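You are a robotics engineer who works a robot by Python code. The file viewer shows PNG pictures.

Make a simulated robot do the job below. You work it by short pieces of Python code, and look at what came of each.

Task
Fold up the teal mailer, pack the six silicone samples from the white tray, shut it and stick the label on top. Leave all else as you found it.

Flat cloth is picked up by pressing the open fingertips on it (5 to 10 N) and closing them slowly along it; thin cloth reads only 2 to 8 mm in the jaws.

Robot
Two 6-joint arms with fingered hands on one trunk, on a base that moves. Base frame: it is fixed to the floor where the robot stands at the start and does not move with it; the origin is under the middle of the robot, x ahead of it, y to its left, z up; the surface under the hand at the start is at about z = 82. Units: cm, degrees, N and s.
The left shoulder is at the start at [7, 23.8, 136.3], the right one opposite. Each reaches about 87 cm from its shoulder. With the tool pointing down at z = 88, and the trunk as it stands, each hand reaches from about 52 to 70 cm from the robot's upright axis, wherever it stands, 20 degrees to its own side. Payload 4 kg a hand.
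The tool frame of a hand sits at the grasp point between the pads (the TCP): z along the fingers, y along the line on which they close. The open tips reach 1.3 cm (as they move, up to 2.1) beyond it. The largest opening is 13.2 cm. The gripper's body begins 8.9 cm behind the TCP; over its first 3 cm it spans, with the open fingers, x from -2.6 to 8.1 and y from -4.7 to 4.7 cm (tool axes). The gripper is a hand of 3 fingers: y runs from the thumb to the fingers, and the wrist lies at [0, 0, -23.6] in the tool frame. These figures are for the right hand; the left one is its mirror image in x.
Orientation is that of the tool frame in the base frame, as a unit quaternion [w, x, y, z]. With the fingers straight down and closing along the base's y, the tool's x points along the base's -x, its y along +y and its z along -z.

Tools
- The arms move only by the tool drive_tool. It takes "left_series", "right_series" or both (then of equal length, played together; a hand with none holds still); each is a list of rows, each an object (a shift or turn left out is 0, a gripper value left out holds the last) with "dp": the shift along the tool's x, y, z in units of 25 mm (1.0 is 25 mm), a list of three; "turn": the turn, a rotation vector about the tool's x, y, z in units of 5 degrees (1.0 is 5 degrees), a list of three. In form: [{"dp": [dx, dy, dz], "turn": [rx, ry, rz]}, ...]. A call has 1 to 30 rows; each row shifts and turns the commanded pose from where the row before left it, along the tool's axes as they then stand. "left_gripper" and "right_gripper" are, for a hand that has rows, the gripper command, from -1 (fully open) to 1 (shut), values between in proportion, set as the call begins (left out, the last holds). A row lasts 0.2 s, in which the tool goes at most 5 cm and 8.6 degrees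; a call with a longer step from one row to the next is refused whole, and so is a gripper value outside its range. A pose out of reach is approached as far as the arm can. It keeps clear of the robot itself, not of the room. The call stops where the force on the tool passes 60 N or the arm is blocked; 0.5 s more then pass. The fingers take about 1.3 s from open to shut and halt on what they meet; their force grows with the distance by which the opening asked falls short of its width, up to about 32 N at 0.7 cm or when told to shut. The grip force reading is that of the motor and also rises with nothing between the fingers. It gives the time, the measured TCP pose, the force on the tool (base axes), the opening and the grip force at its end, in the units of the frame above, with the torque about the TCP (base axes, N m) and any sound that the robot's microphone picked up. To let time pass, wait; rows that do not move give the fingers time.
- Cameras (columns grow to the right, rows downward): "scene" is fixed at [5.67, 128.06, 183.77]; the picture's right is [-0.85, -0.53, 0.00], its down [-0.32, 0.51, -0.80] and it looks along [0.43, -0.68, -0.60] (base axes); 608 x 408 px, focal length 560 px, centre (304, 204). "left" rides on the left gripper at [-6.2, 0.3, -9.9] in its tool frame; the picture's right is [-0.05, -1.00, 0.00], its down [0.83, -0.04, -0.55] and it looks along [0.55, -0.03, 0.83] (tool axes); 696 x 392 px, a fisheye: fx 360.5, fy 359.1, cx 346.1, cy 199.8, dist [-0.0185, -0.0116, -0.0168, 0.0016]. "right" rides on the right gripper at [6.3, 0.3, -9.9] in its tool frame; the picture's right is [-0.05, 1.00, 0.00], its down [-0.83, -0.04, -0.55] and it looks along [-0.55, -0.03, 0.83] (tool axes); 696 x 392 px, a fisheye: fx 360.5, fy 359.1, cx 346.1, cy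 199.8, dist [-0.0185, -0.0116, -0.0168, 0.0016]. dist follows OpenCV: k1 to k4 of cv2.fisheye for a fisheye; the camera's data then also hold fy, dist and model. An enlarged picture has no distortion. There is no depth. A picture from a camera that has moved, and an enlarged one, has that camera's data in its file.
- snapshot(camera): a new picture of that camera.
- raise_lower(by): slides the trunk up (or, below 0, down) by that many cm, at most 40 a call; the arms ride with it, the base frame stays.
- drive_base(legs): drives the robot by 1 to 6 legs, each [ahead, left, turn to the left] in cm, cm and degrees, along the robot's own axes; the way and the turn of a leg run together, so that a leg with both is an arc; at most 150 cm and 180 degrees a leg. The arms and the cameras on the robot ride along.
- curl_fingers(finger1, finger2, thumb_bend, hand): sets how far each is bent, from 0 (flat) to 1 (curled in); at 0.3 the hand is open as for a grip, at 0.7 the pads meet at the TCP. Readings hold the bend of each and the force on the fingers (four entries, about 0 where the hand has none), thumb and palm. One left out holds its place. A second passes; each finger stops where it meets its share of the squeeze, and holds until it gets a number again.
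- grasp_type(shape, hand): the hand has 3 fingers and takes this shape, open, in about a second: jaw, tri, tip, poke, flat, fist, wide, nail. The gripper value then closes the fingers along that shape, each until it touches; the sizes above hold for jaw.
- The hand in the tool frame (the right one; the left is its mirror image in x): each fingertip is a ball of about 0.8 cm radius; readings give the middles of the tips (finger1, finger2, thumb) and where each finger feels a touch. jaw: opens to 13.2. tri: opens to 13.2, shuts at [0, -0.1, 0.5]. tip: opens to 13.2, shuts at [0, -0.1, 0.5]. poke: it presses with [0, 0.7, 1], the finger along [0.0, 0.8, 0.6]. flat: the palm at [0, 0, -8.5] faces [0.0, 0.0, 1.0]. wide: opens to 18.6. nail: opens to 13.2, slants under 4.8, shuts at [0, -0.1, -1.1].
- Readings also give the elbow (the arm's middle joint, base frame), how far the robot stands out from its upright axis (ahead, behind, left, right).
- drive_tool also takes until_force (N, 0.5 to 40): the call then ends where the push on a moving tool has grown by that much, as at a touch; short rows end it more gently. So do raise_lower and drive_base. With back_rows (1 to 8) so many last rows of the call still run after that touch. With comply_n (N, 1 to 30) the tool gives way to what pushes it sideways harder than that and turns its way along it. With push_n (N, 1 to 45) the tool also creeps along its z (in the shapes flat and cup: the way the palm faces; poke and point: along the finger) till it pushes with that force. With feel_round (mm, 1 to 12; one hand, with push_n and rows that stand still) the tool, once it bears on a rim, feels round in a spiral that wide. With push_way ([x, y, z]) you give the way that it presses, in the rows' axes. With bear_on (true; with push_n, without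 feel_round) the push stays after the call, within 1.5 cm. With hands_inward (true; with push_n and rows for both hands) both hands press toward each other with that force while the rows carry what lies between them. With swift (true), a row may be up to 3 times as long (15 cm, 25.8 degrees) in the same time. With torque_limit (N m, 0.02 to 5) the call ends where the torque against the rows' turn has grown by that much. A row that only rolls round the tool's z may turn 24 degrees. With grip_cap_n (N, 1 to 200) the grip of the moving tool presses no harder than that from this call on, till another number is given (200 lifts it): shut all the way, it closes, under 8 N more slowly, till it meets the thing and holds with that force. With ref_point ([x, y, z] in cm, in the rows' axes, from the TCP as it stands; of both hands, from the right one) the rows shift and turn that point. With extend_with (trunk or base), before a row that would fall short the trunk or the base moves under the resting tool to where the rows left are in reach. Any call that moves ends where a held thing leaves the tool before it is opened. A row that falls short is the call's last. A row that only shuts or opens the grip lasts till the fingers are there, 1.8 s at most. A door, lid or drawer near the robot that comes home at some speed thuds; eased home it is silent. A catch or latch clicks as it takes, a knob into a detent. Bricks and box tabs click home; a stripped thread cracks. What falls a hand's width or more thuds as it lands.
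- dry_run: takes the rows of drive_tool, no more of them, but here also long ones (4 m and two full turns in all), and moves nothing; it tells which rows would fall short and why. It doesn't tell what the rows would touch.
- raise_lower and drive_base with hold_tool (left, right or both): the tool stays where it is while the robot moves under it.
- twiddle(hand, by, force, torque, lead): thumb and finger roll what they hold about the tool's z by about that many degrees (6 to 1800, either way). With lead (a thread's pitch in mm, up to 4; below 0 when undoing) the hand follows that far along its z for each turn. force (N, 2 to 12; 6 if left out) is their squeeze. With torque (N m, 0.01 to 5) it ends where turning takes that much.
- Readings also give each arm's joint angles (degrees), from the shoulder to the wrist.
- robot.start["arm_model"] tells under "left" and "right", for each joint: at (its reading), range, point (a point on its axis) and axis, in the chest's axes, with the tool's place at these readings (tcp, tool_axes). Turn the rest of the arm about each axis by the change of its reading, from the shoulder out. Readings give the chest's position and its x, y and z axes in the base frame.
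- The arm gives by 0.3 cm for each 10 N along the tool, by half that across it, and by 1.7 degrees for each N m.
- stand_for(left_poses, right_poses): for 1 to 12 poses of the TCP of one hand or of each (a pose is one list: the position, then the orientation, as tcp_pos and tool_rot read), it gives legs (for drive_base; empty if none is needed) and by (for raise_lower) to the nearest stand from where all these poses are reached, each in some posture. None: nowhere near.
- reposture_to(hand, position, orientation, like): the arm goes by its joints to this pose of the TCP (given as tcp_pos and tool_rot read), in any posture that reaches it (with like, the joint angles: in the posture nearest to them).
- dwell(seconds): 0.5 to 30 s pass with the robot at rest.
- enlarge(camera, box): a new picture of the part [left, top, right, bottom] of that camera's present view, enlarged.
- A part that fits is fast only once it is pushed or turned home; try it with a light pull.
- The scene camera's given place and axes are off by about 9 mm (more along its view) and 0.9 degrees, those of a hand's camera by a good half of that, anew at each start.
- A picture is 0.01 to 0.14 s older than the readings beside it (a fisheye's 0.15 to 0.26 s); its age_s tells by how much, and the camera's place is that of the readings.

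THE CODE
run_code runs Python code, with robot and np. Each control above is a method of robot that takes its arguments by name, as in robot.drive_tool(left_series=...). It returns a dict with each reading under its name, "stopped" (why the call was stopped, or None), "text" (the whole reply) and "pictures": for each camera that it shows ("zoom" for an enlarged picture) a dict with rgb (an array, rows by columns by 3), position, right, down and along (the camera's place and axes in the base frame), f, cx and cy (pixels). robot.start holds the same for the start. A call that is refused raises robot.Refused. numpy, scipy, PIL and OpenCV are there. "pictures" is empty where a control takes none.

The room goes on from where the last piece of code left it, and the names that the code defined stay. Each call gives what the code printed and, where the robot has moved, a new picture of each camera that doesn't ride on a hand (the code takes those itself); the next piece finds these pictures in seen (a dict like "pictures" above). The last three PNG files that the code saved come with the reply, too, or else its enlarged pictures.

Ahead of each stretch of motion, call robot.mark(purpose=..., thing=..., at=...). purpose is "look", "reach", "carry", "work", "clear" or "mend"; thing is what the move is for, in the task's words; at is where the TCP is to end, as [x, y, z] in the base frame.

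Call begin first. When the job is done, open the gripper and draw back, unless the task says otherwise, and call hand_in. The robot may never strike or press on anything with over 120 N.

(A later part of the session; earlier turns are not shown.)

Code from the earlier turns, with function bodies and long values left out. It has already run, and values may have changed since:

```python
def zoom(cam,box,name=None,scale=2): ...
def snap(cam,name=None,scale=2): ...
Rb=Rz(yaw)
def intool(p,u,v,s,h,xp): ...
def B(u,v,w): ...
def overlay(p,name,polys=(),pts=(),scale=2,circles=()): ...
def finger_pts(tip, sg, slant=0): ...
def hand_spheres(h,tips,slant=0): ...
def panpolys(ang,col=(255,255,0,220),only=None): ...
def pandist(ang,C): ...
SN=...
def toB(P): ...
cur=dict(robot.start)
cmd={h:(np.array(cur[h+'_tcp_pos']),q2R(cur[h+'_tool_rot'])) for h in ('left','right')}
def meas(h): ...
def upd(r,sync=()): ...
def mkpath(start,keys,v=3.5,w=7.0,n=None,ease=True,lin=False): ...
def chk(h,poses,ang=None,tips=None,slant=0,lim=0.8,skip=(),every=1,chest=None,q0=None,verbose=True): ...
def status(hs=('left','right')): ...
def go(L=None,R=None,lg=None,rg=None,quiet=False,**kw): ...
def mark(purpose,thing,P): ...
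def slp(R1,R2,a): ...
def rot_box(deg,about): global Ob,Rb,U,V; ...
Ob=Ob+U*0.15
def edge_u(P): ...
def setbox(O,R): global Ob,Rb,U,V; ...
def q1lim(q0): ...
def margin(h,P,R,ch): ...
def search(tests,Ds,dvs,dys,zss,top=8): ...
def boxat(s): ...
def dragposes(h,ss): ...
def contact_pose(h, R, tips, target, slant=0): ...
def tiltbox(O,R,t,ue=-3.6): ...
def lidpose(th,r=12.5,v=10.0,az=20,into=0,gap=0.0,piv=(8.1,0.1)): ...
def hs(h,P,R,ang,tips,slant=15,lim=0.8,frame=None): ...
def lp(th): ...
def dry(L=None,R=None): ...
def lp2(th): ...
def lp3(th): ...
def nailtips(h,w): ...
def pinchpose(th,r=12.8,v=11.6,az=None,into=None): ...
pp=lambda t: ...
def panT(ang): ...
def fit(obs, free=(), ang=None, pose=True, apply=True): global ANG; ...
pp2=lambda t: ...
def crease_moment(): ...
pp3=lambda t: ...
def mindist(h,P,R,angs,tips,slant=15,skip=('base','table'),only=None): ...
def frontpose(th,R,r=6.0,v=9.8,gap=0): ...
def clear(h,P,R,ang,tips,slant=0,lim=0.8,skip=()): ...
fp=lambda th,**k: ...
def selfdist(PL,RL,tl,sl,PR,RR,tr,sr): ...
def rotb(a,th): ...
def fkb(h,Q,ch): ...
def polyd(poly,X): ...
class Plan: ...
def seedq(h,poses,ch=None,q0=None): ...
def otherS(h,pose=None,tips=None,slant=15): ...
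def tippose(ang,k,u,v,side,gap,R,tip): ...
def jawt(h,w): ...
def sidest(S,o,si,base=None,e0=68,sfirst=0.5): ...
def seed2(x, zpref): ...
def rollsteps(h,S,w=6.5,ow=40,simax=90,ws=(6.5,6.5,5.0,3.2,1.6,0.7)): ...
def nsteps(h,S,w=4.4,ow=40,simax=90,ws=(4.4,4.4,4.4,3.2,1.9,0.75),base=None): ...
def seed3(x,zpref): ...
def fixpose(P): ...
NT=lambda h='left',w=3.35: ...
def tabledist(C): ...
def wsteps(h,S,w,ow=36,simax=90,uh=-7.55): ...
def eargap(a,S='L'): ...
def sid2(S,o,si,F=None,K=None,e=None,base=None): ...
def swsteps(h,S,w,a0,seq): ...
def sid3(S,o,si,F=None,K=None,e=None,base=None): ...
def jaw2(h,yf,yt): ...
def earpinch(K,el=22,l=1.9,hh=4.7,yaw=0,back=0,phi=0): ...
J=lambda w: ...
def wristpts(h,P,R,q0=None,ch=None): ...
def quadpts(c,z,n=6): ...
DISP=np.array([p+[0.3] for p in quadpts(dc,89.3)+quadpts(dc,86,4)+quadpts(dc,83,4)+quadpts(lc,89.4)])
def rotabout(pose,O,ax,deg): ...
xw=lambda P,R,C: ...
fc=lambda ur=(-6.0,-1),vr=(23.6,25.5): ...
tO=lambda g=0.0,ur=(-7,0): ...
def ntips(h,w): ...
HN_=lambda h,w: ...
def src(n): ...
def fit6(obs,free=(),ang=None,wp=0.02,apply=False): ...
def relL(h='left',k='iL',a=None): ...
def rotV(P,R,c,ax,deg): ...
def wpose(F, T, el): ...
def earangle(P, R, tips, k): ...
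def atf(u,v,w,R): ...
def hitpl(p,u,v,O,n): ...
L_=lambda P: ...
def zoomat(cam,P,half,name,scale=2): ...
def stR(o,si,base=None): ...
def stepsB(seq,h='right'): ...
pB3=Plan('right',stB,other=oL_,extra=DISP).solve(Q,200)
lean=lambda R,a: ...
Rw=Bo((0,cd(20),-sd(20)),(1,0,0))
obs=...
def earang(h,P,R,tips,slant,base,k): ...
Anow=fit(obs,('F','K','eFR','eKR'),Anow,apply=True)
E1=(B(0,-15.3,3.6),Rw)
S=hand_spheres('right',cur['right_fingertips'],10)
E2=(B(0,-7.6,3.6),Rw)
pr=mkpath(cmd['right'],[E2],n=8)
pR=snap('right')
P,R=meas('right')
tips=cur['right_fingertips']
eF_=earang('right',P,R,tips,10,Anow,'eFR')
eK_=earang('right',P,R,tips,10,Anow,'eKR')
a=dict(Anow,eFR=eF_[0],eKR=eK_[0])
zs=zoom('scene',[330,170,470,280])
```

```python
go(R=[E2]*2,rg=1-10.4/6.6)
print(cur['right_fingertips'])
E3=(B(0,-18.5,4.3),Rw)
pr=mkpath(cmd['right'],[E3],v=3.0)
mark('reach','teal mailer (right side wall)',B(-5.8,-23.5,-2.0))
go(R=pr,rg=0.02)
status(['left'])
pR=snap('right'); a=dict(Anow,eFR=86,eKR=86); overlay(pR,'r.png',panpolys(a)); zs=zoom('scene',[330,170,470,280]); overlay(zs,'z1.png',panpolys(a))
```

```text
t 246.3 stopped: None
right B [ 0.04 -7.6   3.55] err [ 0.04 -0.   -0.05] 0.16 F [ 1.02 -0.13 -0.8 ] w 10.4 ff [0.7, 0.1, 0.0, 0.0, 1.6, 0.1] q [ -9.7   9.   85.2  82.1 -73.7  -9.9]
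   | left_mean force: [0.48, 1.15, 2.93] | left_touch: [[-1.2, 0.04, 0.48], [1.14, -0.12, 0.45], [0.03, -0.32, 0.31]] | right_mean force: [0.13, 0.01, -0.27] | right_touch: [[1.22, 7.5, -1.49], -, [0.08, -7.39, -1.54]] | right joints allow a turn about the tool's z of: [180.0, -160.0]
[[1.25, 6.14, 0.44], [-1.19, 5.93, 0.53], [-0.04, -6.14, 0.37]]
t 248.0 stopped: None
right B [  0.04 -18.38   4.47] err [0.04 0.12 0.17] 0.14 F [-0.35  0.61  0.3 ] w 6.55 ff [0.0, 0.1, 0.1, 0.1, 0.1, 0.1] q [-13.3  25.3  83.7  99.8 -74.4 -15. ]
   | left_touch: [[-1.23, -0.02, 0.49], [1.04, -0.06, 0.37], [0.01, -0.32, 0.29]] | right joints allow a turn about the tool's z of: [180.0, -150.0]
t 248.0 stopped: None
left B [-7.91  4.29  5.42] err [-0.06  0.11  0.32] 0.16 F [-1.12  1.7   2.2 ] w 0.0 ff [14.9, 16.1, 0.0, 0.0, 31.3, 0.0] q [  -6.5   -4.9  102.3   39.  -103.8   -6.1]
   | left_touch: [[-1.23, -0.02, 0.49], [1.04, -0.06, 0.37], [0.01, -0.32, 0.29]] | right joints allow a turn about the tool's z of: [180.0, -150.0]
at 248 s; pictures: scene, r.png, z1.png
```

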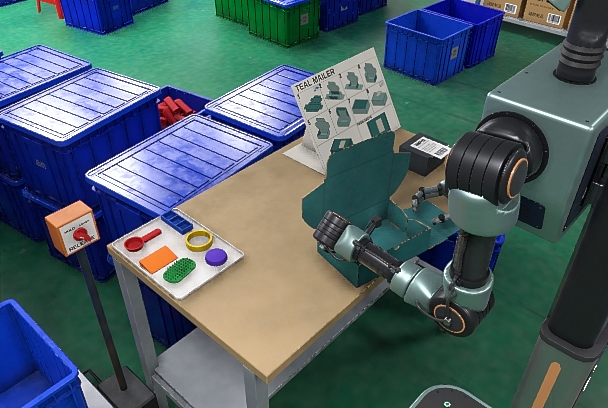

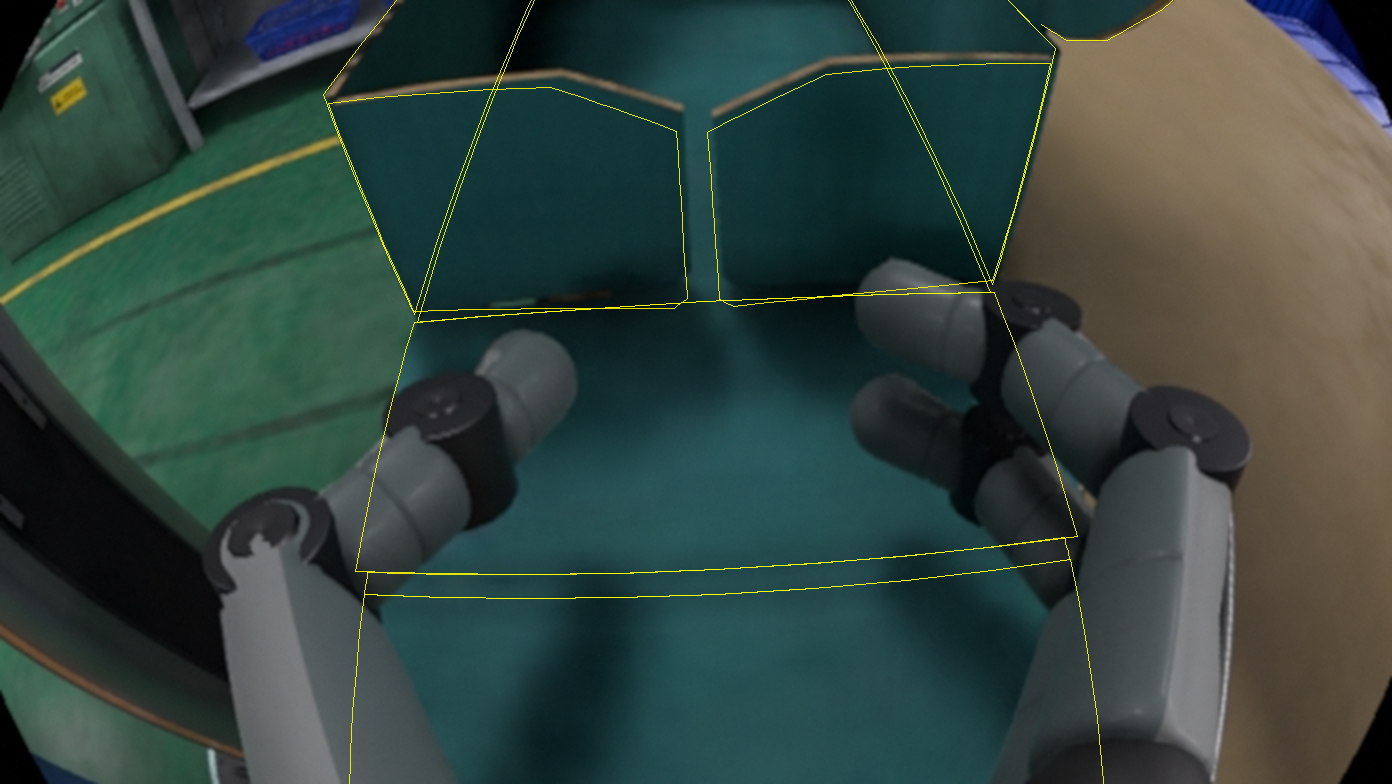

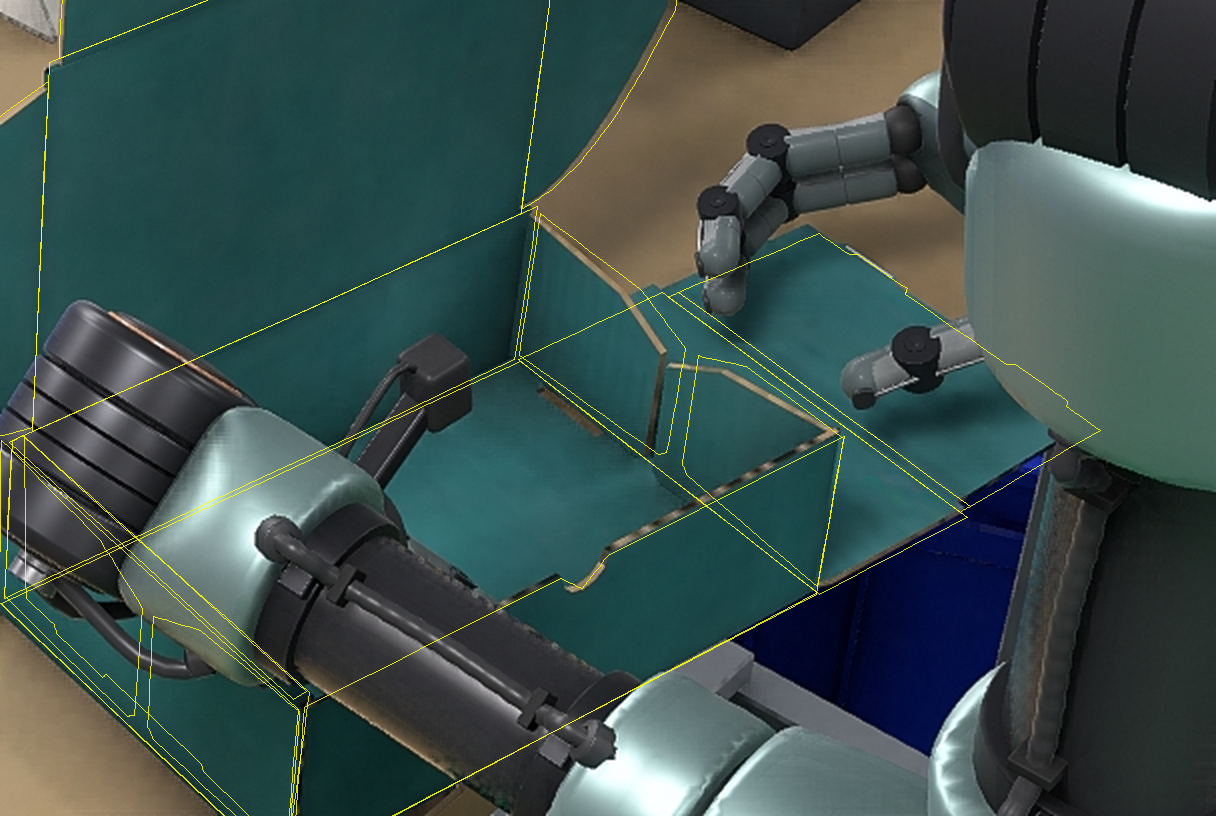

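```python
print(cur['right_fingertips'],ntips('right',6.42),cur['right_bend'])
obs=[(pR,326,96,2,'F',-15.5,-12.25,0),(pR,413,313,2,'base',-8.1,-12.3,0),(pR,1056,50,2,'K',15.65,-12.25,0),(pR,994,286,2,'base',8.1,-12.3,0),
(pR,684,108,2,'eFR',-13.8,-19.95,0),(pR,712,113,2,'eKR',13.8,-19.95,0),(pR,562,73,2,'eFR',-15.0,-17.45,0),(pR,826,62,2,'eKR',15.0,-17.45,0),
(zs,666,352,2,'eKR',13.8,-19.95,0),(zs,669,365,2,'eFR',-13.8,-19.95,0),(zs,838,433,2,'F',-15.5,-12.25,0),(zs,819,586,2,'base',-8.1,-12.3,0),(zs,806,225,2,'iR',7.5,-28,0)]
a6,fr6=fit6(obs,('F','K','eFR','eKR','oR'),dict(Anow,eFR=95,eKR=95))
a=fit(obs,('F','K','eFR','eKR','oR'),dict(Anow,eFR=95,eKR=95),apply=False)
P,R=meas('right'); S=hand_spheres('right',cur['right_fingertips'],45)
pR2=snap('right'); overlay(pR2,'r.png',circles=[(P+R@s[:3],s[3]) for s in S[[3,6,9,13,16,19,23,26,29]]])
```

```text
[[1.17, 3.95, 0.04], [-1.13, 3.92, 0.03], [-0.02, -4.03, -0.07]] [[1.2, 4.01, np.float64(-0.02)], [-1.2, 4.01, np.float64(-0.02)], [0, -4.09, np.float64(-0.08)]] [0.52, 0.52, 0.45]
dpose [-0.24  0.03 -0.19 -0.84  0.83  1.45] {'F': 91.1, 'K': 91.1, 'eFR': 93.8, 'eKR': 91.1, 'oR': 0.5} res [0.15 0.25 0.06 0.18 0.06 0.03 0.11 0.07 0.08 0.09 0.16 0.13 0.07]
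dpose [-0.14  0.04  1.22] {'F': 91.5, 'K': 91.1, 'eFR': 94.6, 'eKR': 91.6, 'oR': 0.8} res [0.08 0.34 0.13 0.12 0.04 0.03 0.07 0.05 0.09 0.09 0.18 0.23 0.1 ]
at 248 s; pictures: r.png
```

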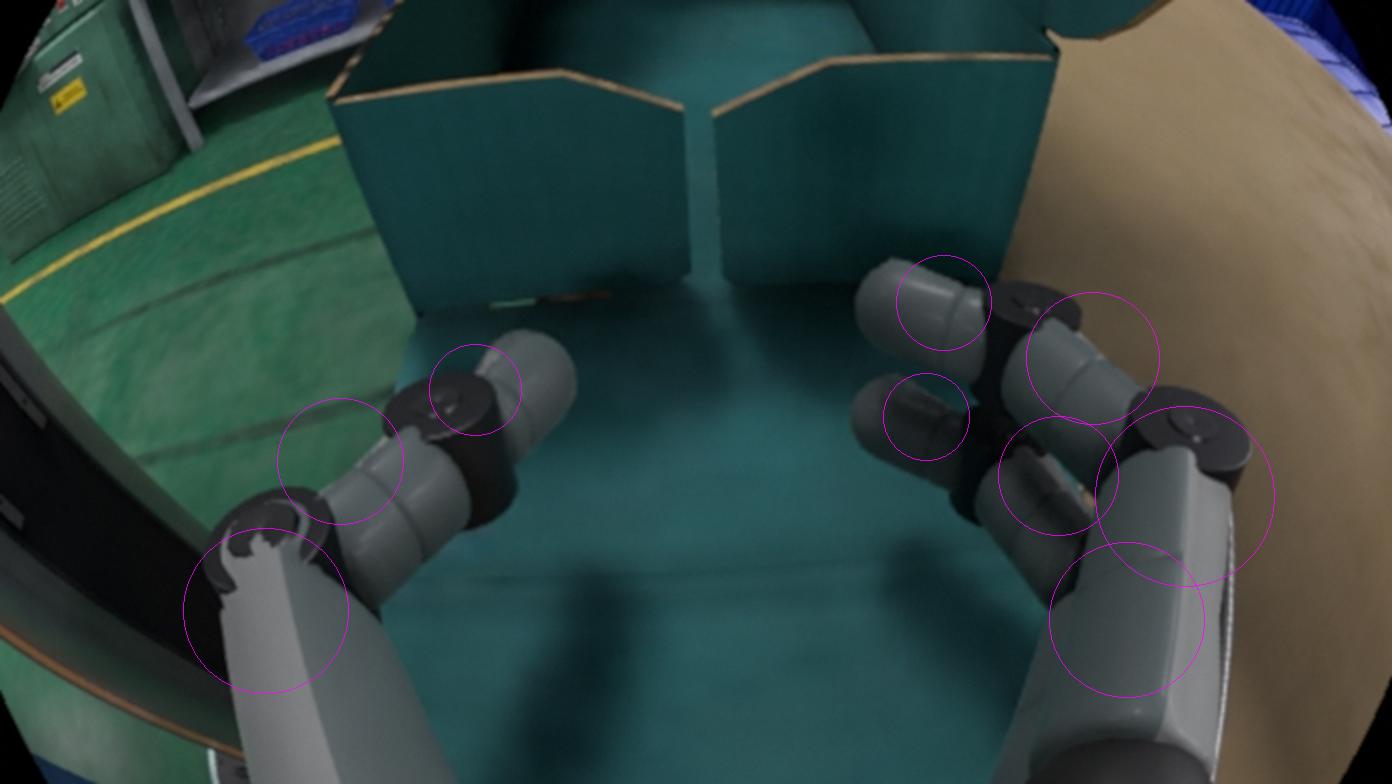

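```python
s=robot.snapshot(camera='right'); print(s['text'][:1500]); print([k for k in s])
```

```text
taken
['stopped', 'text', 'taken', 'pictures']
at 248 s; pictures: none, as the robot has not moved
```

```python
for nm,(u,v,xp) in dict(f1=(903,304,1.2),f2=(895,418,-1.2),th=(530,376,0),f1DIP=(1030,300,2.2),f1PIP=(1190,420,2.3),thDIP=(441,404,1.0),thPIP=(265,525,1.1)).items():
    print(nm,intool(pR2,u/2,v/2,cur,'right',xp).round(2))
print(cur['right_gripper_width'],cur['right_finger forces'])
for w in (6.42,5.5,4.8): print(w,[np.round(x,2) for x in finger_pts(ntips('right',w)[0],1,HN_('right',w)['slant'])])
```

```text
f1 [ 1.2   3.22 -0.  ]
f2 [-1.2   3.35  0.16]
th [ 0.   -3.1   0.27]
f1DIP [ 2.2   4.5  -1.93]
f1PIP [ 2.3   5.25 -5.03]
thDIP [ 1.   -3.84 -2.01]
thPIP [ 1.1  -5.53 -4.7 ]
6.55 [0.0, 0.1, 0.1, 0.1, 0.1, 0.1]
6.42 [array([ 1.2 ,  3.55, -9.6 ]), array([ 1.2 ,  6.33, -5.44]), array([ 1.2 ,  5.15, -2.47]), array([ 1.2 ,  4.01, -0.02])]
5.5 [array([ 1.2 ,  3.55, -9.6 ]), array([ 1.2 ,  6.34, -5.45]), array([ 1.2 ,  5.68, -2.32]), array([ 1.2 ,  3.55, -0.66])]
4.8 [array([ 1.2 ,  3.55, -9.6 ]), array([ 1.2 ,  5.89, -5.18]), array([ 1.2 ,  5.77, -1.98]), array([ 1.2 ,  3.2 , -1.15])]
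at 248 s; pictures: none, as the robot has not moved
```

```python
upd(robot.dwell(seconds=0.5)); print(cur['right_fingertips'],cur['right_gripper_width'],cur['right_bend']); status()
pR2=snap('right')
for nm,(u,v,xp) in dict(f1=(903,304,1.2)).items(): print(nm,intool(pR2,u/2,v/2,cur,'right',xp).round(2))
P,R=meas('right'); S=hand_spheres('right',cur['right_fingertips'],30)
overlay(pR2,'r.png',circles=[(P+R@s[:3],s[3]) for s in S[[3,6,9,13,16,19,23,26,29]]])
```

```text
[[1.2, 4.01, -0.03], [-1.21, 3.95, -0.03], [-0.05, -4.1, -0.08]] 6.47 [0.51, 0.51, 0.43]
t 248.5 stopped: None
left B [-7.91  4.28  5.41] err [-0.06  0.1   0.31] 0.16 F [-1.03  1.2   2.2 ] w 0.0 ff [14.8, 16.1, 0.0, 0.0, 31.5, 0.0] q [  -6.5   -5.   102.3   39.  -103.8   -6.1]
right B [  0.04 -18.33   4.46] err [0.04 0.17 0.16] 0.07 F [0.42 0.82 0.  ] w 6.47 ff [0.0, 0.0, 0.0, 0.1, 0.0, 0.0] q [-13.3  25.2  83.7  99.8 -74.4 -15. ]
   | left_mean force: [-0.22, 1.36, 3.34] | left_touch: [[-1.18, -0.06, 0.52], [1.14, -0.15, 0.44], [0.01, -0.27, 0.26]] | right_mean force: [-0.12, 0.05, -0.06]
f1 [ 1.2   3.22 -0.  ]
at 249 s; pictures: scene, r.png
```

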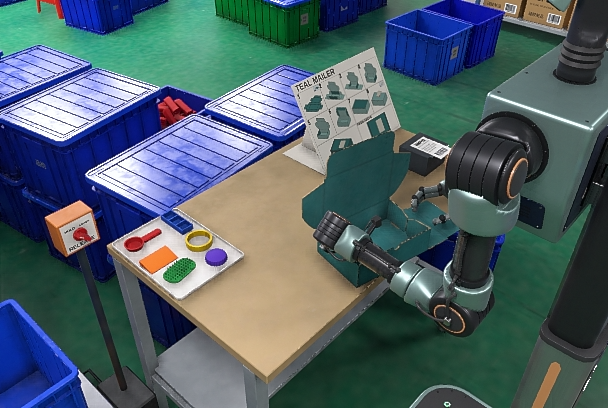

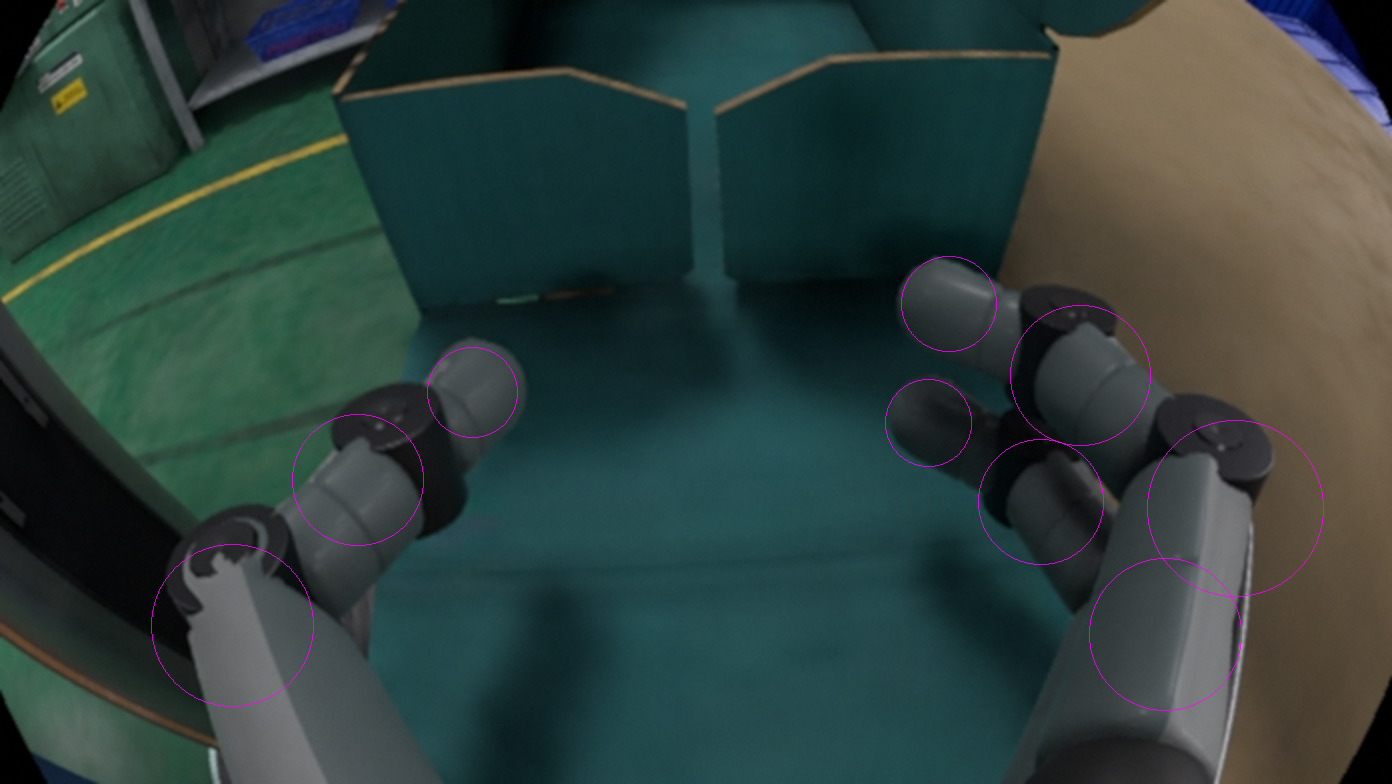

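```python
zs=zoom('scene',[330,170,470,280])
obs=[(pR2,335,94,2,'F',-15.5,-12.25,0),(pR2,420,313,2,'base',-8.1,-12.3,0),(pR2,1058,48,2,'K',15.65,-12.25,0),(pR2,998,284,2,'base',8.1,-12.3,0),
(pR2,686,105,2,'eFR',-13.8,-19.95,0),(pR2,717,110,2,'eKR',13.8,-19.95,0),(pR2,567,71,2,'eFR',-15.0,-17.45,0),(pR2,829,60,2,'eKR',15.0,-17.45,0),
(zs,666,352,2,'eKR',13.8,-19.95,0),(zs,669,365,2,'eFR',-13.8,-19.95,0),(zs,838,433,2,'F',-15.5,-12.25,0),(zs,819,586,2,'base',-8.1,-12.3,0),(zs,806,225,2,'iR',7.5,-28,0),(zs,305,707,2,'F',-15.5,12.25,0)]
Anow=fit(obs,('F','K','eFR','eKR','oR'),dict(Anow,eFR=95,eKR=95),apply=True); Anow['oR']=0
print(Ob,np.degrees(np.arctan2(Rb[1,0],Rb[0,0])),toB(meas('left')[0]))
A1=dict(Anow)
def stR(o,si,base=None):
    a=dict(A1 if base is None else base); a['oR']=o; a['sR']=si/2; a['iR']=si/2
    if si>150:
        for w in 'FK': a['e'+w+'R']=90.5
    return a
oL_=otherS('left',slant=30)
seq=[(0,0,6.42,0.6),(0,0,6.42,0),(10,7,6.42,0),(20,15,6.42,0),(30,23,6.42,0),(41,29,6.42,0),(53,33,6.42,0),(65,38,6.42,0),(77,45,6.42,0),(86,55,6.42,0),(89,70,6.42,0),(89.5,88,6.42,0),(89.5,104,6.42,0),(89.5,118,6.42,0),(89.5,135,5.5,0),(89.5,152,3.6,0),(89.5,177,1.1,0)]
stB=stepsB(seq)
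for i,x in enumerate(stB[:5]):
    x['con']=[('f','iR',-1,(-5.2,1),(-25.9,-24.3),x['con'][0][5])]; x['allow']=[('th','oR',1.2),('th','sR',1.2)]; x['md']=0.1; x['mg']={'table':0.8,'F':1.2,'oR':1.0}
    x['fn']=lambda P,R,C:[8*max(0.04-R[2,2],0),0]
stB[5]['con'][1]=('th','oR',-1,(-6.6,0),(-19.2,-14.6),0.5)
for x in stB[-3:]:
    x['zdir']=((0,0.45,-0.89),6); x['ydir']=((0,0.89,0.45),6); x['slip']=0.15; x['mg']={'table':0.3,'F':1.0}
    x['con']=[('f','iR',-1,(-4,-1.5),(-26.3,-23.6),0),('th','oR',-1,(-4,-1.5),(-19.2,-14.0),0)]
pB4=Plan('right',stB,other=oL_,extra=DISP).solve(pB3.Q,200); pB4.show()
for (P,R),x in zip(pB4.poses[:7],stB): print(x['lab'],[toB(P+R@np.array(t)).round(1) for t in x['tips']])
```

```text
dpose [0.01 0.09 0.87] {'F': 91.4, 'K': 91.1, 'eFR': 94.4, 'eKR': 91.6, 'oR': 0.9} res [0.05 0.23 0.08 0.12 0.06 0.05 0.04 0.05 0.04 0.03 0.07 0.31 0.11 0.09]
[51.34 22.6  82.  ] -21.10317340318608 [-7.86  4.31  5.41]
0 0/0 P [ -7.2 -23.   -2.2] z [0.68 0.73 0.11] y [ 0.73 -0.67 -0.1 ] q [-22.  12.  50. 151. -78. -61.] uv [ -4.3 -25.9] v0.0 {}
1 0/0 P [ -7.1 -23.2  -2.1] z [0.67 0.74 0.1 ] y [ 0.74 -0.67  0.03] q [-22.  12.  51. 150. -77. -68.] uv [ -4.2 -26. ] v0.4 {'iR': ('f1d', 0.0)}
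2 10/7 P [ -6.6 -23.2   0.2] z [0.65 0.75 0.07] y [ 0.73 -0.65  0.21] q [-28.  14.  63. 150. -70. -74.] uv [ -4.  -25.8] v0.0 {'iR': ('f1tip', -0.0)}
3 20/15 P [ -5.9 -22.5   2.3] z [0.64 0.77 0.05] y [ 0.69 -0.6   0.4 ] q [-31.  16.  73. 148. -64. -81.] uv [ -3.6 -25.4] v0.0 {'iR': ('f1tip', -0.0)}
4 30/23 P [ -5.1 -21.2   4. ] z [0.61 0.79 0.03] y [ 0.63 -0.51  0.58] q [-33.  17.  79. 145. -60. -89.] uv [ -3.1 -25. ] v0.0 {'iR': ('f1tip', 0.0)}
5 41/29 P [ -4.2 -19.9   6.2] z [0.59 0.81 0.01] y [ 0.57 -0.42  0.71] q [-34.  18.  87. 141. -55. -93.] uv [ -2.7 -25.5  -6.6 -18.9] v0.0 {'iR': ('f1tip', -0.0)}
6 53/33 P [ -4.  -18.    7.8] z [ 0.54  0.84 -0.04] y [ 0.5  -0.28  0.82] q [-35.  18.  94. 134. -51. -95.] uv [ -2.8 -25.6  -6.1 -18.5] v0.0 {'oR': ('thtip', 0.0), 'iR': ('f1tip', -0.0)}
7 65/38 P [ -3.8 -15.9   8.1] z [ 0.48  0.87 -0.13] y [ 0.42 -0.1   0.9 ] q [-35.  18.  99. 120. -48. -94.] uv [ -3.  -25.1  -5.5 -17.6] v0.0 {'oR': ('thtip', 0.0), 'iR': ('f1tip', -0.0)}
8 77/45 P [ -3.6 -13.8   7.9] z [ 0.4   0.88 -0.25] y [0.33 0.11 0.94] q [-33.  17. 104. 103. -47. -89.] uv [ -3.1 -24.4  -4.9 -16.7] v0.0 {'oR': ('thtip', -0.0), 'iR': ('f1tip', 0.0)}
9 86/55 P [ -3.4 -12.3   7.5] z [ 0.33  0.87 -0.38] y [0.23 0.31 0.92] q [-31.  15. 108.  85. -50. -83.] uv [ -3.3 -24.   -4.4 -16.1] v0.0 {'oR': ('thtip', -0.0), 'iR': ('f1tip', 0.0)}
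10 89/70 P [ -3.2 -11.4   7.1] z [ 0.26  0.82 -0.51] y [0.13 0.49 0.86] q [-28.  12. 112.  69. -57. -78.] uv [ -3.4 -24.2  -3.8 -15.9] v0.0 {'oR': ('thtip', -0.0), 'iR': ('f1tip', -0.0)}
11 89/88 P [ -3.  -10.8   6.4] z [ 0.2   0.75 -0.63] y [0.03 0.64 0.77] q [-24.   8. 115.  53. -68. -77.] uv [ -3.4 -24.7  -3.2 -15.6] v0.0 {'oR': ('thtip', -0.0), 'iR': ('f1tip', -0.0)}
12 89/104 P [ -2.7 -10.3   5.5] z [ 0.13  0.65 -0.75] y [-0.05  0.76  0.65] q [-20.   2. 115.  40. -78. -79.] uv [ -3.5 -25.3  -2.5 -15.2] v0.0 {'oR': ('thtip', -0.0), 'iR': ('f1tip', -0.0)}
13 89/118 P [ -2.4 -10.    4.4] z [ 0.07  0.55 -0.83] y [-0.1   0.83  0.55] q [-16.  -4. 114.  28. -87. -83.] uv [ -3.4 -26.   -2.  -14.5] v0.1 {'oR': ('thtip', 0.0), 'iR': ('f1tip', 0.0)}
14 89/135 P [ -1.8 -10.    2.7] z [ 0.01  0.5  -0.86] y [-0.1   0.86  0.5 ] q [-12.  -5. 108.  24. -90. -84.] uv [ -2.7 -26.   -1.5 -13.8] v1.4 {'oR': ('thtip', 0.1), 'iR': ('f1tip', 0.1)}
15 89/152 P [ -1.6 -10.6   2.1] z [-0.02  0.47 -0.88] y [-0.05  0.88  0.47] q [-10.  -5. 107.  23. -92. -81.] uv [ -2.  -25.3  -1.5 -14.1] v0.2 {'eFR': ('thtip', 0.3), 'oR': ('thtip', 0.0), 'iR': ('f1tip', 0.0), 'table': ('thDIP', 0.3)}
16 89/177 P [ -1.5 -11.6   3.3] z [-0.02  0.43 -0.9 ] y [0.01 0.9  0.43] q [-10.  -5. 109.  21. -95. -76.] uv [ -1.5 -23.6  -1.5 -16. ] v0.5 {'eFR': ('thtip', 0.2), 'oR': ('thtip', -0.1), 'iR': ('f1tip', -0.1)}
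cost 9.36 viol 2.60 path 27 cm 159 deg
0/0 [array([ -4.3, -25.9,  -1.4]), array([ -4.3, -25.5,  -3.8]), array([-10.3, -20.3,  -1.8])]
0/0 [array([ -4.2, -26. ,  -0.8]), array([ -4. , -25.8,  -3.2]), array([-10.1, -20.5,  -2.2])]
10/7 [array([ -4. , -25.7,   2.2]), array([ -3.5, -25.9,  -0.1]), array([ -9.7, -20.6,  -0.7])]
20/15 [array([ -3.6, -24.6,   5. ]), array([ -2.7, -25.1,   2.8]), array([ -8.8, -20.1,   0.6])]
30/23 [array([ -3.1, -22.9,   7.3]), array([ -2. , -23.7,   5.3]), array([ -7.7, -19.2,   1.6])]
41/29 [array([ -2.7, -21.1,   9.9]), array([ -1.3, -22.1,   8.2]), array([ -6.6, -18.3,   3.3])]
53/33 [array([ -2.8, -18.6,  11.7]), array([ -1.2, -19.7,  10.4]), array([ -6.1, -16.9,   4.4])]
at 249 s; pictures: 533_zoom.png
```

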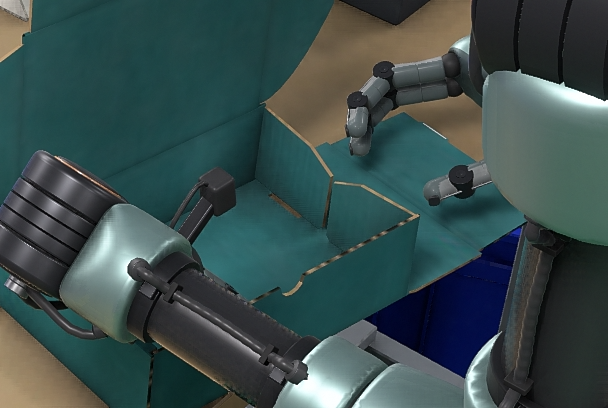

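```python
H0=pB4.poses[0]; a0=stR(0,0)
keys=[(B(-4,-24,4.0),slp(Rw,H0[1],0.45)),(B(-7.8,-28,1.6),slp(Rw,H0[1],0.85)),(B(-8.5,-28,-1.6),H0[1]),(B(-8.0,-25.8,-2.5),H0[1]),H0]
seedp=[cmd['right']]+mkpath(cmd['right'],keys,n=11,ease=False)
st=[dict(ang=a0,**HN_('right',6.42),m=1.25,mg={'table':1.2},lab='free') for _ in seedp]
st[0]['pose']=fixpose(seedp[0]); st[-1]['pose']=fixpose(H0); st[-1]['m']=0.3; st[-1]['mg']={'table':0.7}; st[-2]['m']=0.7; st[-3]['m']=1.0
pa=Plan('right',st,other=oL_,extra=DISP,wpos=0.15).solve(seedq('right',seedp),100); pa.show(lim=1.3)
pr=mkpath(cmd['right'],pa.poses[1:-1]+[H0],v=2.6,w=7)
print(len(pr)); chk('right',pr,a0,ntips('right',6.42),30,lim=1.1); print(dry(R=pr+pB4.poses[1:14]))
```

```text
0 free P [ -0.3 -18.6   4.3] z [ 0.02  0.94 -0.34] y [ 1.   -0.02 -0.  ] q [-13.  25.  83.  99. -75. -15.] uv [] v0.0 {}
1 free P [ -1.2 -20.    4.2] z [ 0.1   0.95 -0.29] y [ 1.   -0.1   0.01] q [-17.  27.  83. 107. -71. -20.] uv [] v0.0 {}
2 free P [ -2.1 -21.5   4.1] z [ 0.17  0.95 -0.24] y [ 0.98 -0.18  0.01] q [-21.  28.  82. 115. -68. -25.] uv [] v0.0 {}
3 free P [ -3. -23.   4.] z [ 0.25  0.95 -0.2 ] y [ 0.97 -0.26  0.  ] q [-24.  29.  81. 123. -66. -30.] uv [] v0.0 {}
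4 free P [ -3.8 -24.5   3.8] z [ 0.33  0.93 -0.15] y [ 0.94 -0.34 -0.  ] q [-27.  29.  79. 131. -65. -36.] uv [] v0.0 {}
5 free P [ -4.7 -26.    3.6] z [ 0.41  0.91 -0.1 ] y [ 0.91 -0.41 -0.01] q [-30.  29.  77. 138. -65. -42.] uv [] v0.0 {}
6 free P [ -5.5 -27.4   3. ] z [ 0.49  0.87 -0.05] y [ 0.87 -0.49 -0.02] q [-31.  27.  73. 144. -66. -47.] uv [] v0.0 {'iR': ('f2tip', 1.2), 'table': ('f2tip', 1.2)}
7 free P [ -6.2 -28.2   1.8] z [ 0.56  0.83 -0.  ] y [ 0.83 -0.56 -0.03] q [-30.  24.  68. 149. -69. -52.] uv [] v0.0 {'iR': ('f2tip', 1.2), 'table': ('f2tip', 1.3)}
8 free P [ -6.7 -28.2   0.3] z [0.61 0.79 0.04] y [ 0.79 -0.61 -0.05] q [-27.  21.  60. 151. -74. -56.] uv [] v0.0 {}
9 free P [ -7.  -27.4  -1.3] z [0.65 0.76 0.09] y [ 0.76 -0.64 -0.07] q [-23.  17.  51. 152. -79. -59.] uv [] v0.0 {'iR': ('f1tip', 1.0)}
10 free P [ -7.2 -25.4  -2.3] z [0.67 0.74 0.11] y [ 0.74 -0.66 -0.09] q [-21.  14.  46. 152. -80. -61.] uv [] v0.0 {'iR': ('f1tip', 0.7)}
11 free P [ -7.2 -23.   -2.2] z [0.68 0.73 0.11] y [ 0.73 -0.67 -0.1 ] q [-22.  12.  49. 151. -78. -61.] uv [] v0.0 {'iR': ('f1tip', 0.6)}
cost 2.00 viol 0.01 path 20 cm 50 deg
11
r 0 [ -0.8 -19.3   4.3] q [-15.  26.  83. 103. -73. -17.]   {}
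r 1 [ -1.7 -20.8   4.2] q [-19.  27.  82. 111. -69. -22.]   {}
r 2 [ -2.7 -22.6   4. ] q [-23.  29.  81. 121. -66. -29.]   {}
r 3 [ -3.8 -24.4   3.9] q [-27.  29.  80. 130. -65. -36.]   {}
r 4 [ -4.7 -26.1   3.5] q [-30.  29.  77. 138. -65. -42.]   {}
r 5 [ -5.6 -27.5   2.8] q [-31.  27.  73. 145. -67. -48.]   {}
r 6 [ -6.5 -28.2   1.2] q [-29.  23.  65. 150. -71. -54.]   {}
r 7 [ -6.9 -27.6  -1. ] q [-24.  18.  53. 152. -78. -58.]   {}
r 8 [ -7.1 -25.6  -2.3] q [-21.  15.  46. 152. -80. -61.]   {'iR': ('f1tip', 0.66)}
r 9 [ -7.2 -23.9  -2.3] q [-21.  13.  48. 151. -79. -61.]   {'iR': ('f1tip', 0.67)}
r 10 [ -7.2 -23.   -2.2] q [-22.  12.  49. 151. -78. -61.]   {'iR': ('f1tip', 0.6)}
right min margin 12.3
True
at 249 s; pictures: scene
```

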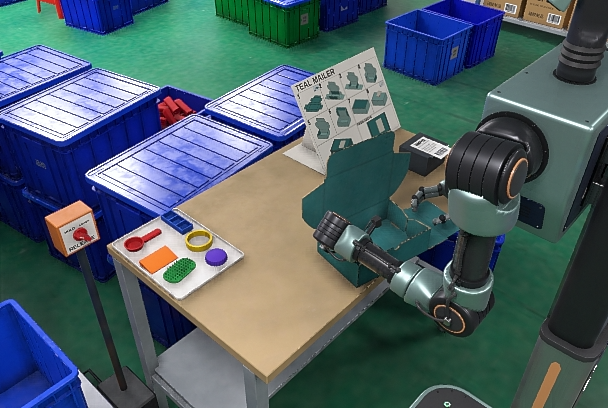

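```python
off=np.array([[0,0,0],[0,0,0.1],[0,0,.2],[0,-.1,.4],[-.1,-.3,.5],[-.3,-.7,.4],[-.5,-.9,0],[-.5,-.9,-.4],[-.3,-.4,-.5],[0,0,-.3],[0,0,0]])
pr2=mkpath(cmd['right'],[(P+Rb@o,R) for (P,R),o in zip(pr,off)],v=2.2,w=7)
mark('reach','teal mailer (right side wall)',H0[0])
r=go(R=pr2)
if not r['stopped'] and np.linalg.norm(cur['right_wrist_force'])<4:
    mark('work','teal mailer (right side wall)',pB4.poses[13][0])
    pl=mkpath(cmd['right'],pB4.poses[1:6],v=1.5,w=6)
    go(R=pl); status(['left'])
pR=snap('right'); a=stR(41,29); overlay(pR,'r.png',panpolys(a)); zs=zoom('scene',[330,160,480,280]); overlay(zs,'z1.png',panpolys(a))
```

```text
t 251.4 stopped: None
right B [ -7.07 -22.83  -2.06] err [0.13 0.19 0.12] 0.34 F [ 1.05 -0.77  0.4 ] w 6.47 ff [0.0, 0.0, 0.1, 0.0, 0.0, 0.1] q [-22.8  12.   51.3 151.1 -76.8 -61.2]
   | left_touch: [[-1.25, 0.01, 0.48], [1.14, -0.13, 0.48], [0.0, -0.29, 0.35]] | right joints allow a turn about the tool's z of: [230.0, -110.0]
t 254.0 stopped: None
right B [ -4.26 -19.86   6.16] err [-0.01  0.05 -0.02] 0.49 F [-0.29 -0.65  0.  ] w 6.48 ff [0.9, 0.0, 0.0, 0.0, 0.1, 0.0] q [-35.1  17.7  87.7 141.8 -54.2 -94.1]
   | left_touch: [[-1.23, 0.0, 0.49], [1.07, -0.14, 0.38], [0.02, -0.28, 0.28]] | right_touch: [[1.6, 3.99, 0.93], -, -] | right joints allow a turn about the tool's z of: [260.0, -70.0]
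t 254.0 stopped: None
left B [-7.84  4.32  5.41] err [-0.04  0.11  0.31] 0.17 F [0.98 1.34 3.1 ] w 0.0 ff [15.5, 16.4, 0.1, 0.0, 30.9, 0.0] q [  -6.5   -4.9  102.3   39.  -103.7   -6.1]
   | left_touch: [[-1.23, 0.0, 0.49], [1.07, -0.14, 0.38], [0.02, -0.28, 0.28]] | right_touch: [[1.6, 3.99, 0.93], -, -] | right joints allow a turn about the tool's z of: [260.0, -70.0]
at 254 s; pictures: scene, r.png, z1.png
```

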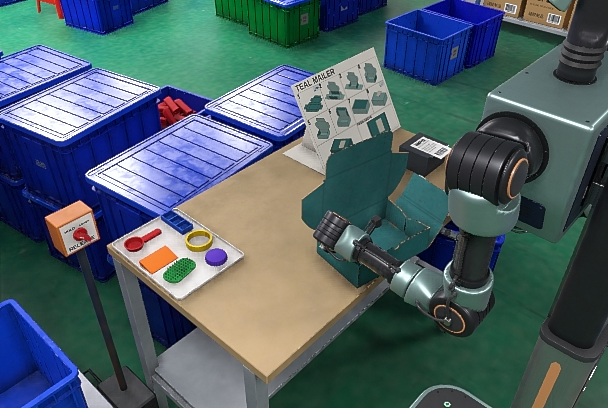

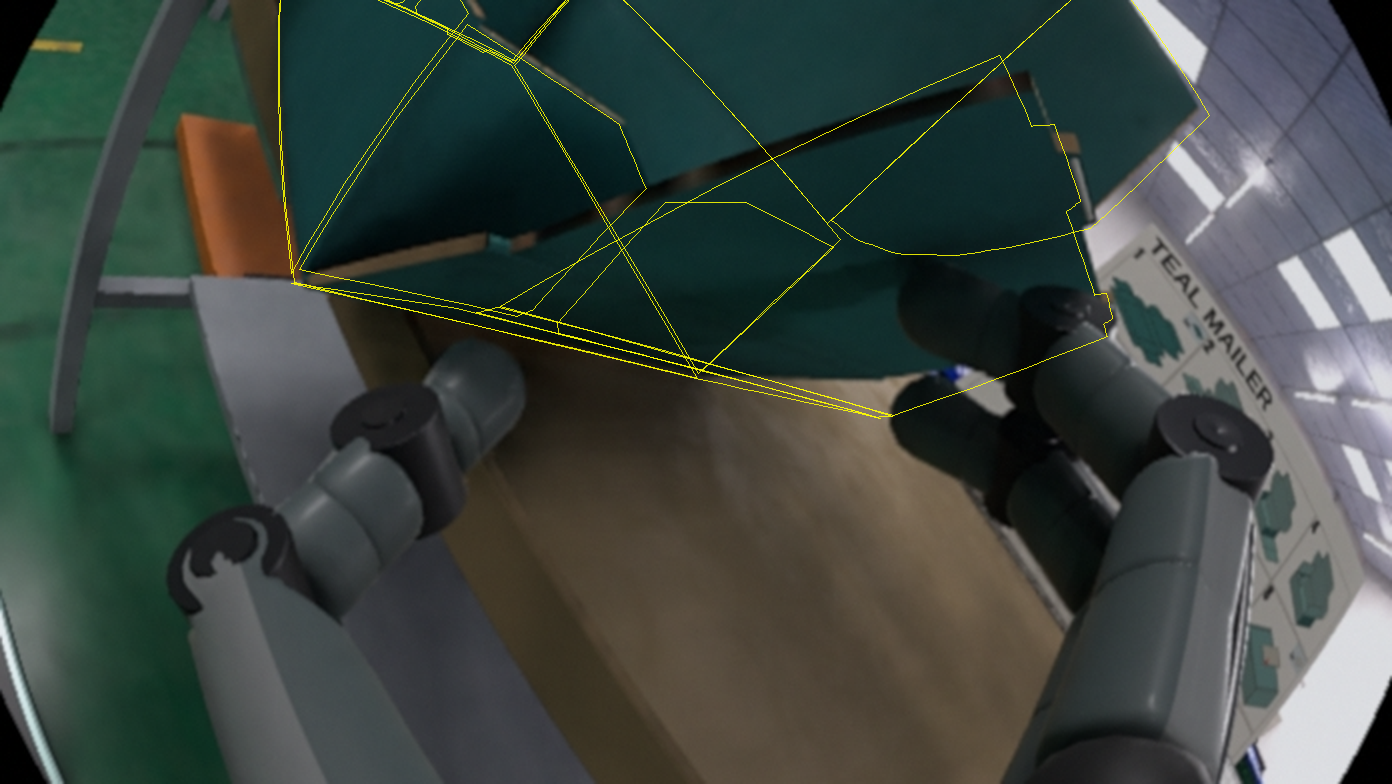

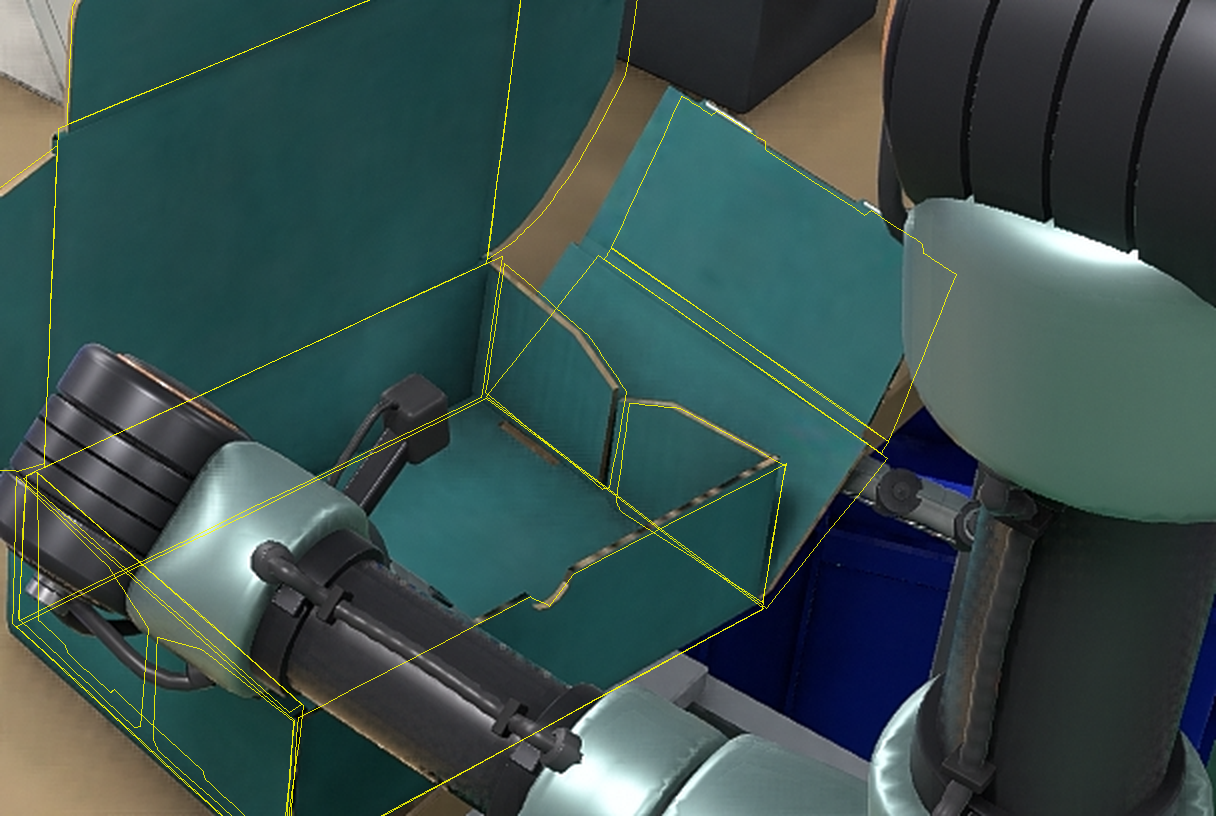

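```python
pl=mkpath(cmd['right'],pB4.poses[6:10],v=1.2,w=6)
go(R=pl,until_force=5); status(['left'])
pR=snap('right'); a=stR(89,48); overlay(pR,'r.png',panpolys(a)); zs=zoom('scene',[330,160,480,280]); overlay(zs,'z1.png',panpolys(a))
```

```text
t 257.9 stopped: None
right B [ -3.41 -12.39   7.62] err [ 0.   -0.04  0.15] 0.29 F [ 2.08 -4.56  1.1 ] w 6.47 ff [3.5, 0.1, 0.0, 0.0, 0.1, 0.0] q [-31.7  15.6 109.3  85.6 -49.7 -83.1]
   | left_touch: [[-1.18, 0.01, 0.45], [1.13, 0.01, 0.42], [-0.08, -0.34, 0.23]] | right_touch: [[1.61, 4.05, 0.83], -, -] | right joints allow a turn about the tool's z of: [250.0, -90.0]
t 257.9 stopped: None
left B [-7.91  4.35  5.41] err [-0.11  0.14  0.31] 0.16 F [-0.73  2.18  3.1 ] w 0.0 ff [14.5, 16.5, 0.0, 0.1, 31.9, 0.1] q [  -6.5   -4.9  102.3   39.  -103.8   -6.1]
   | left_touch: [[-1.18, 0.01, 0.45], [1.13, 0.01, 0.42], [-0.08, -0.34, 0.23]] | right_touch: [[1.61, 4.05, 0.83], -, -] | right joints allow a turn about the tool's z of: [250.0, -90.0]
at 258 s; pictures: scene, r.png, z1.png
```

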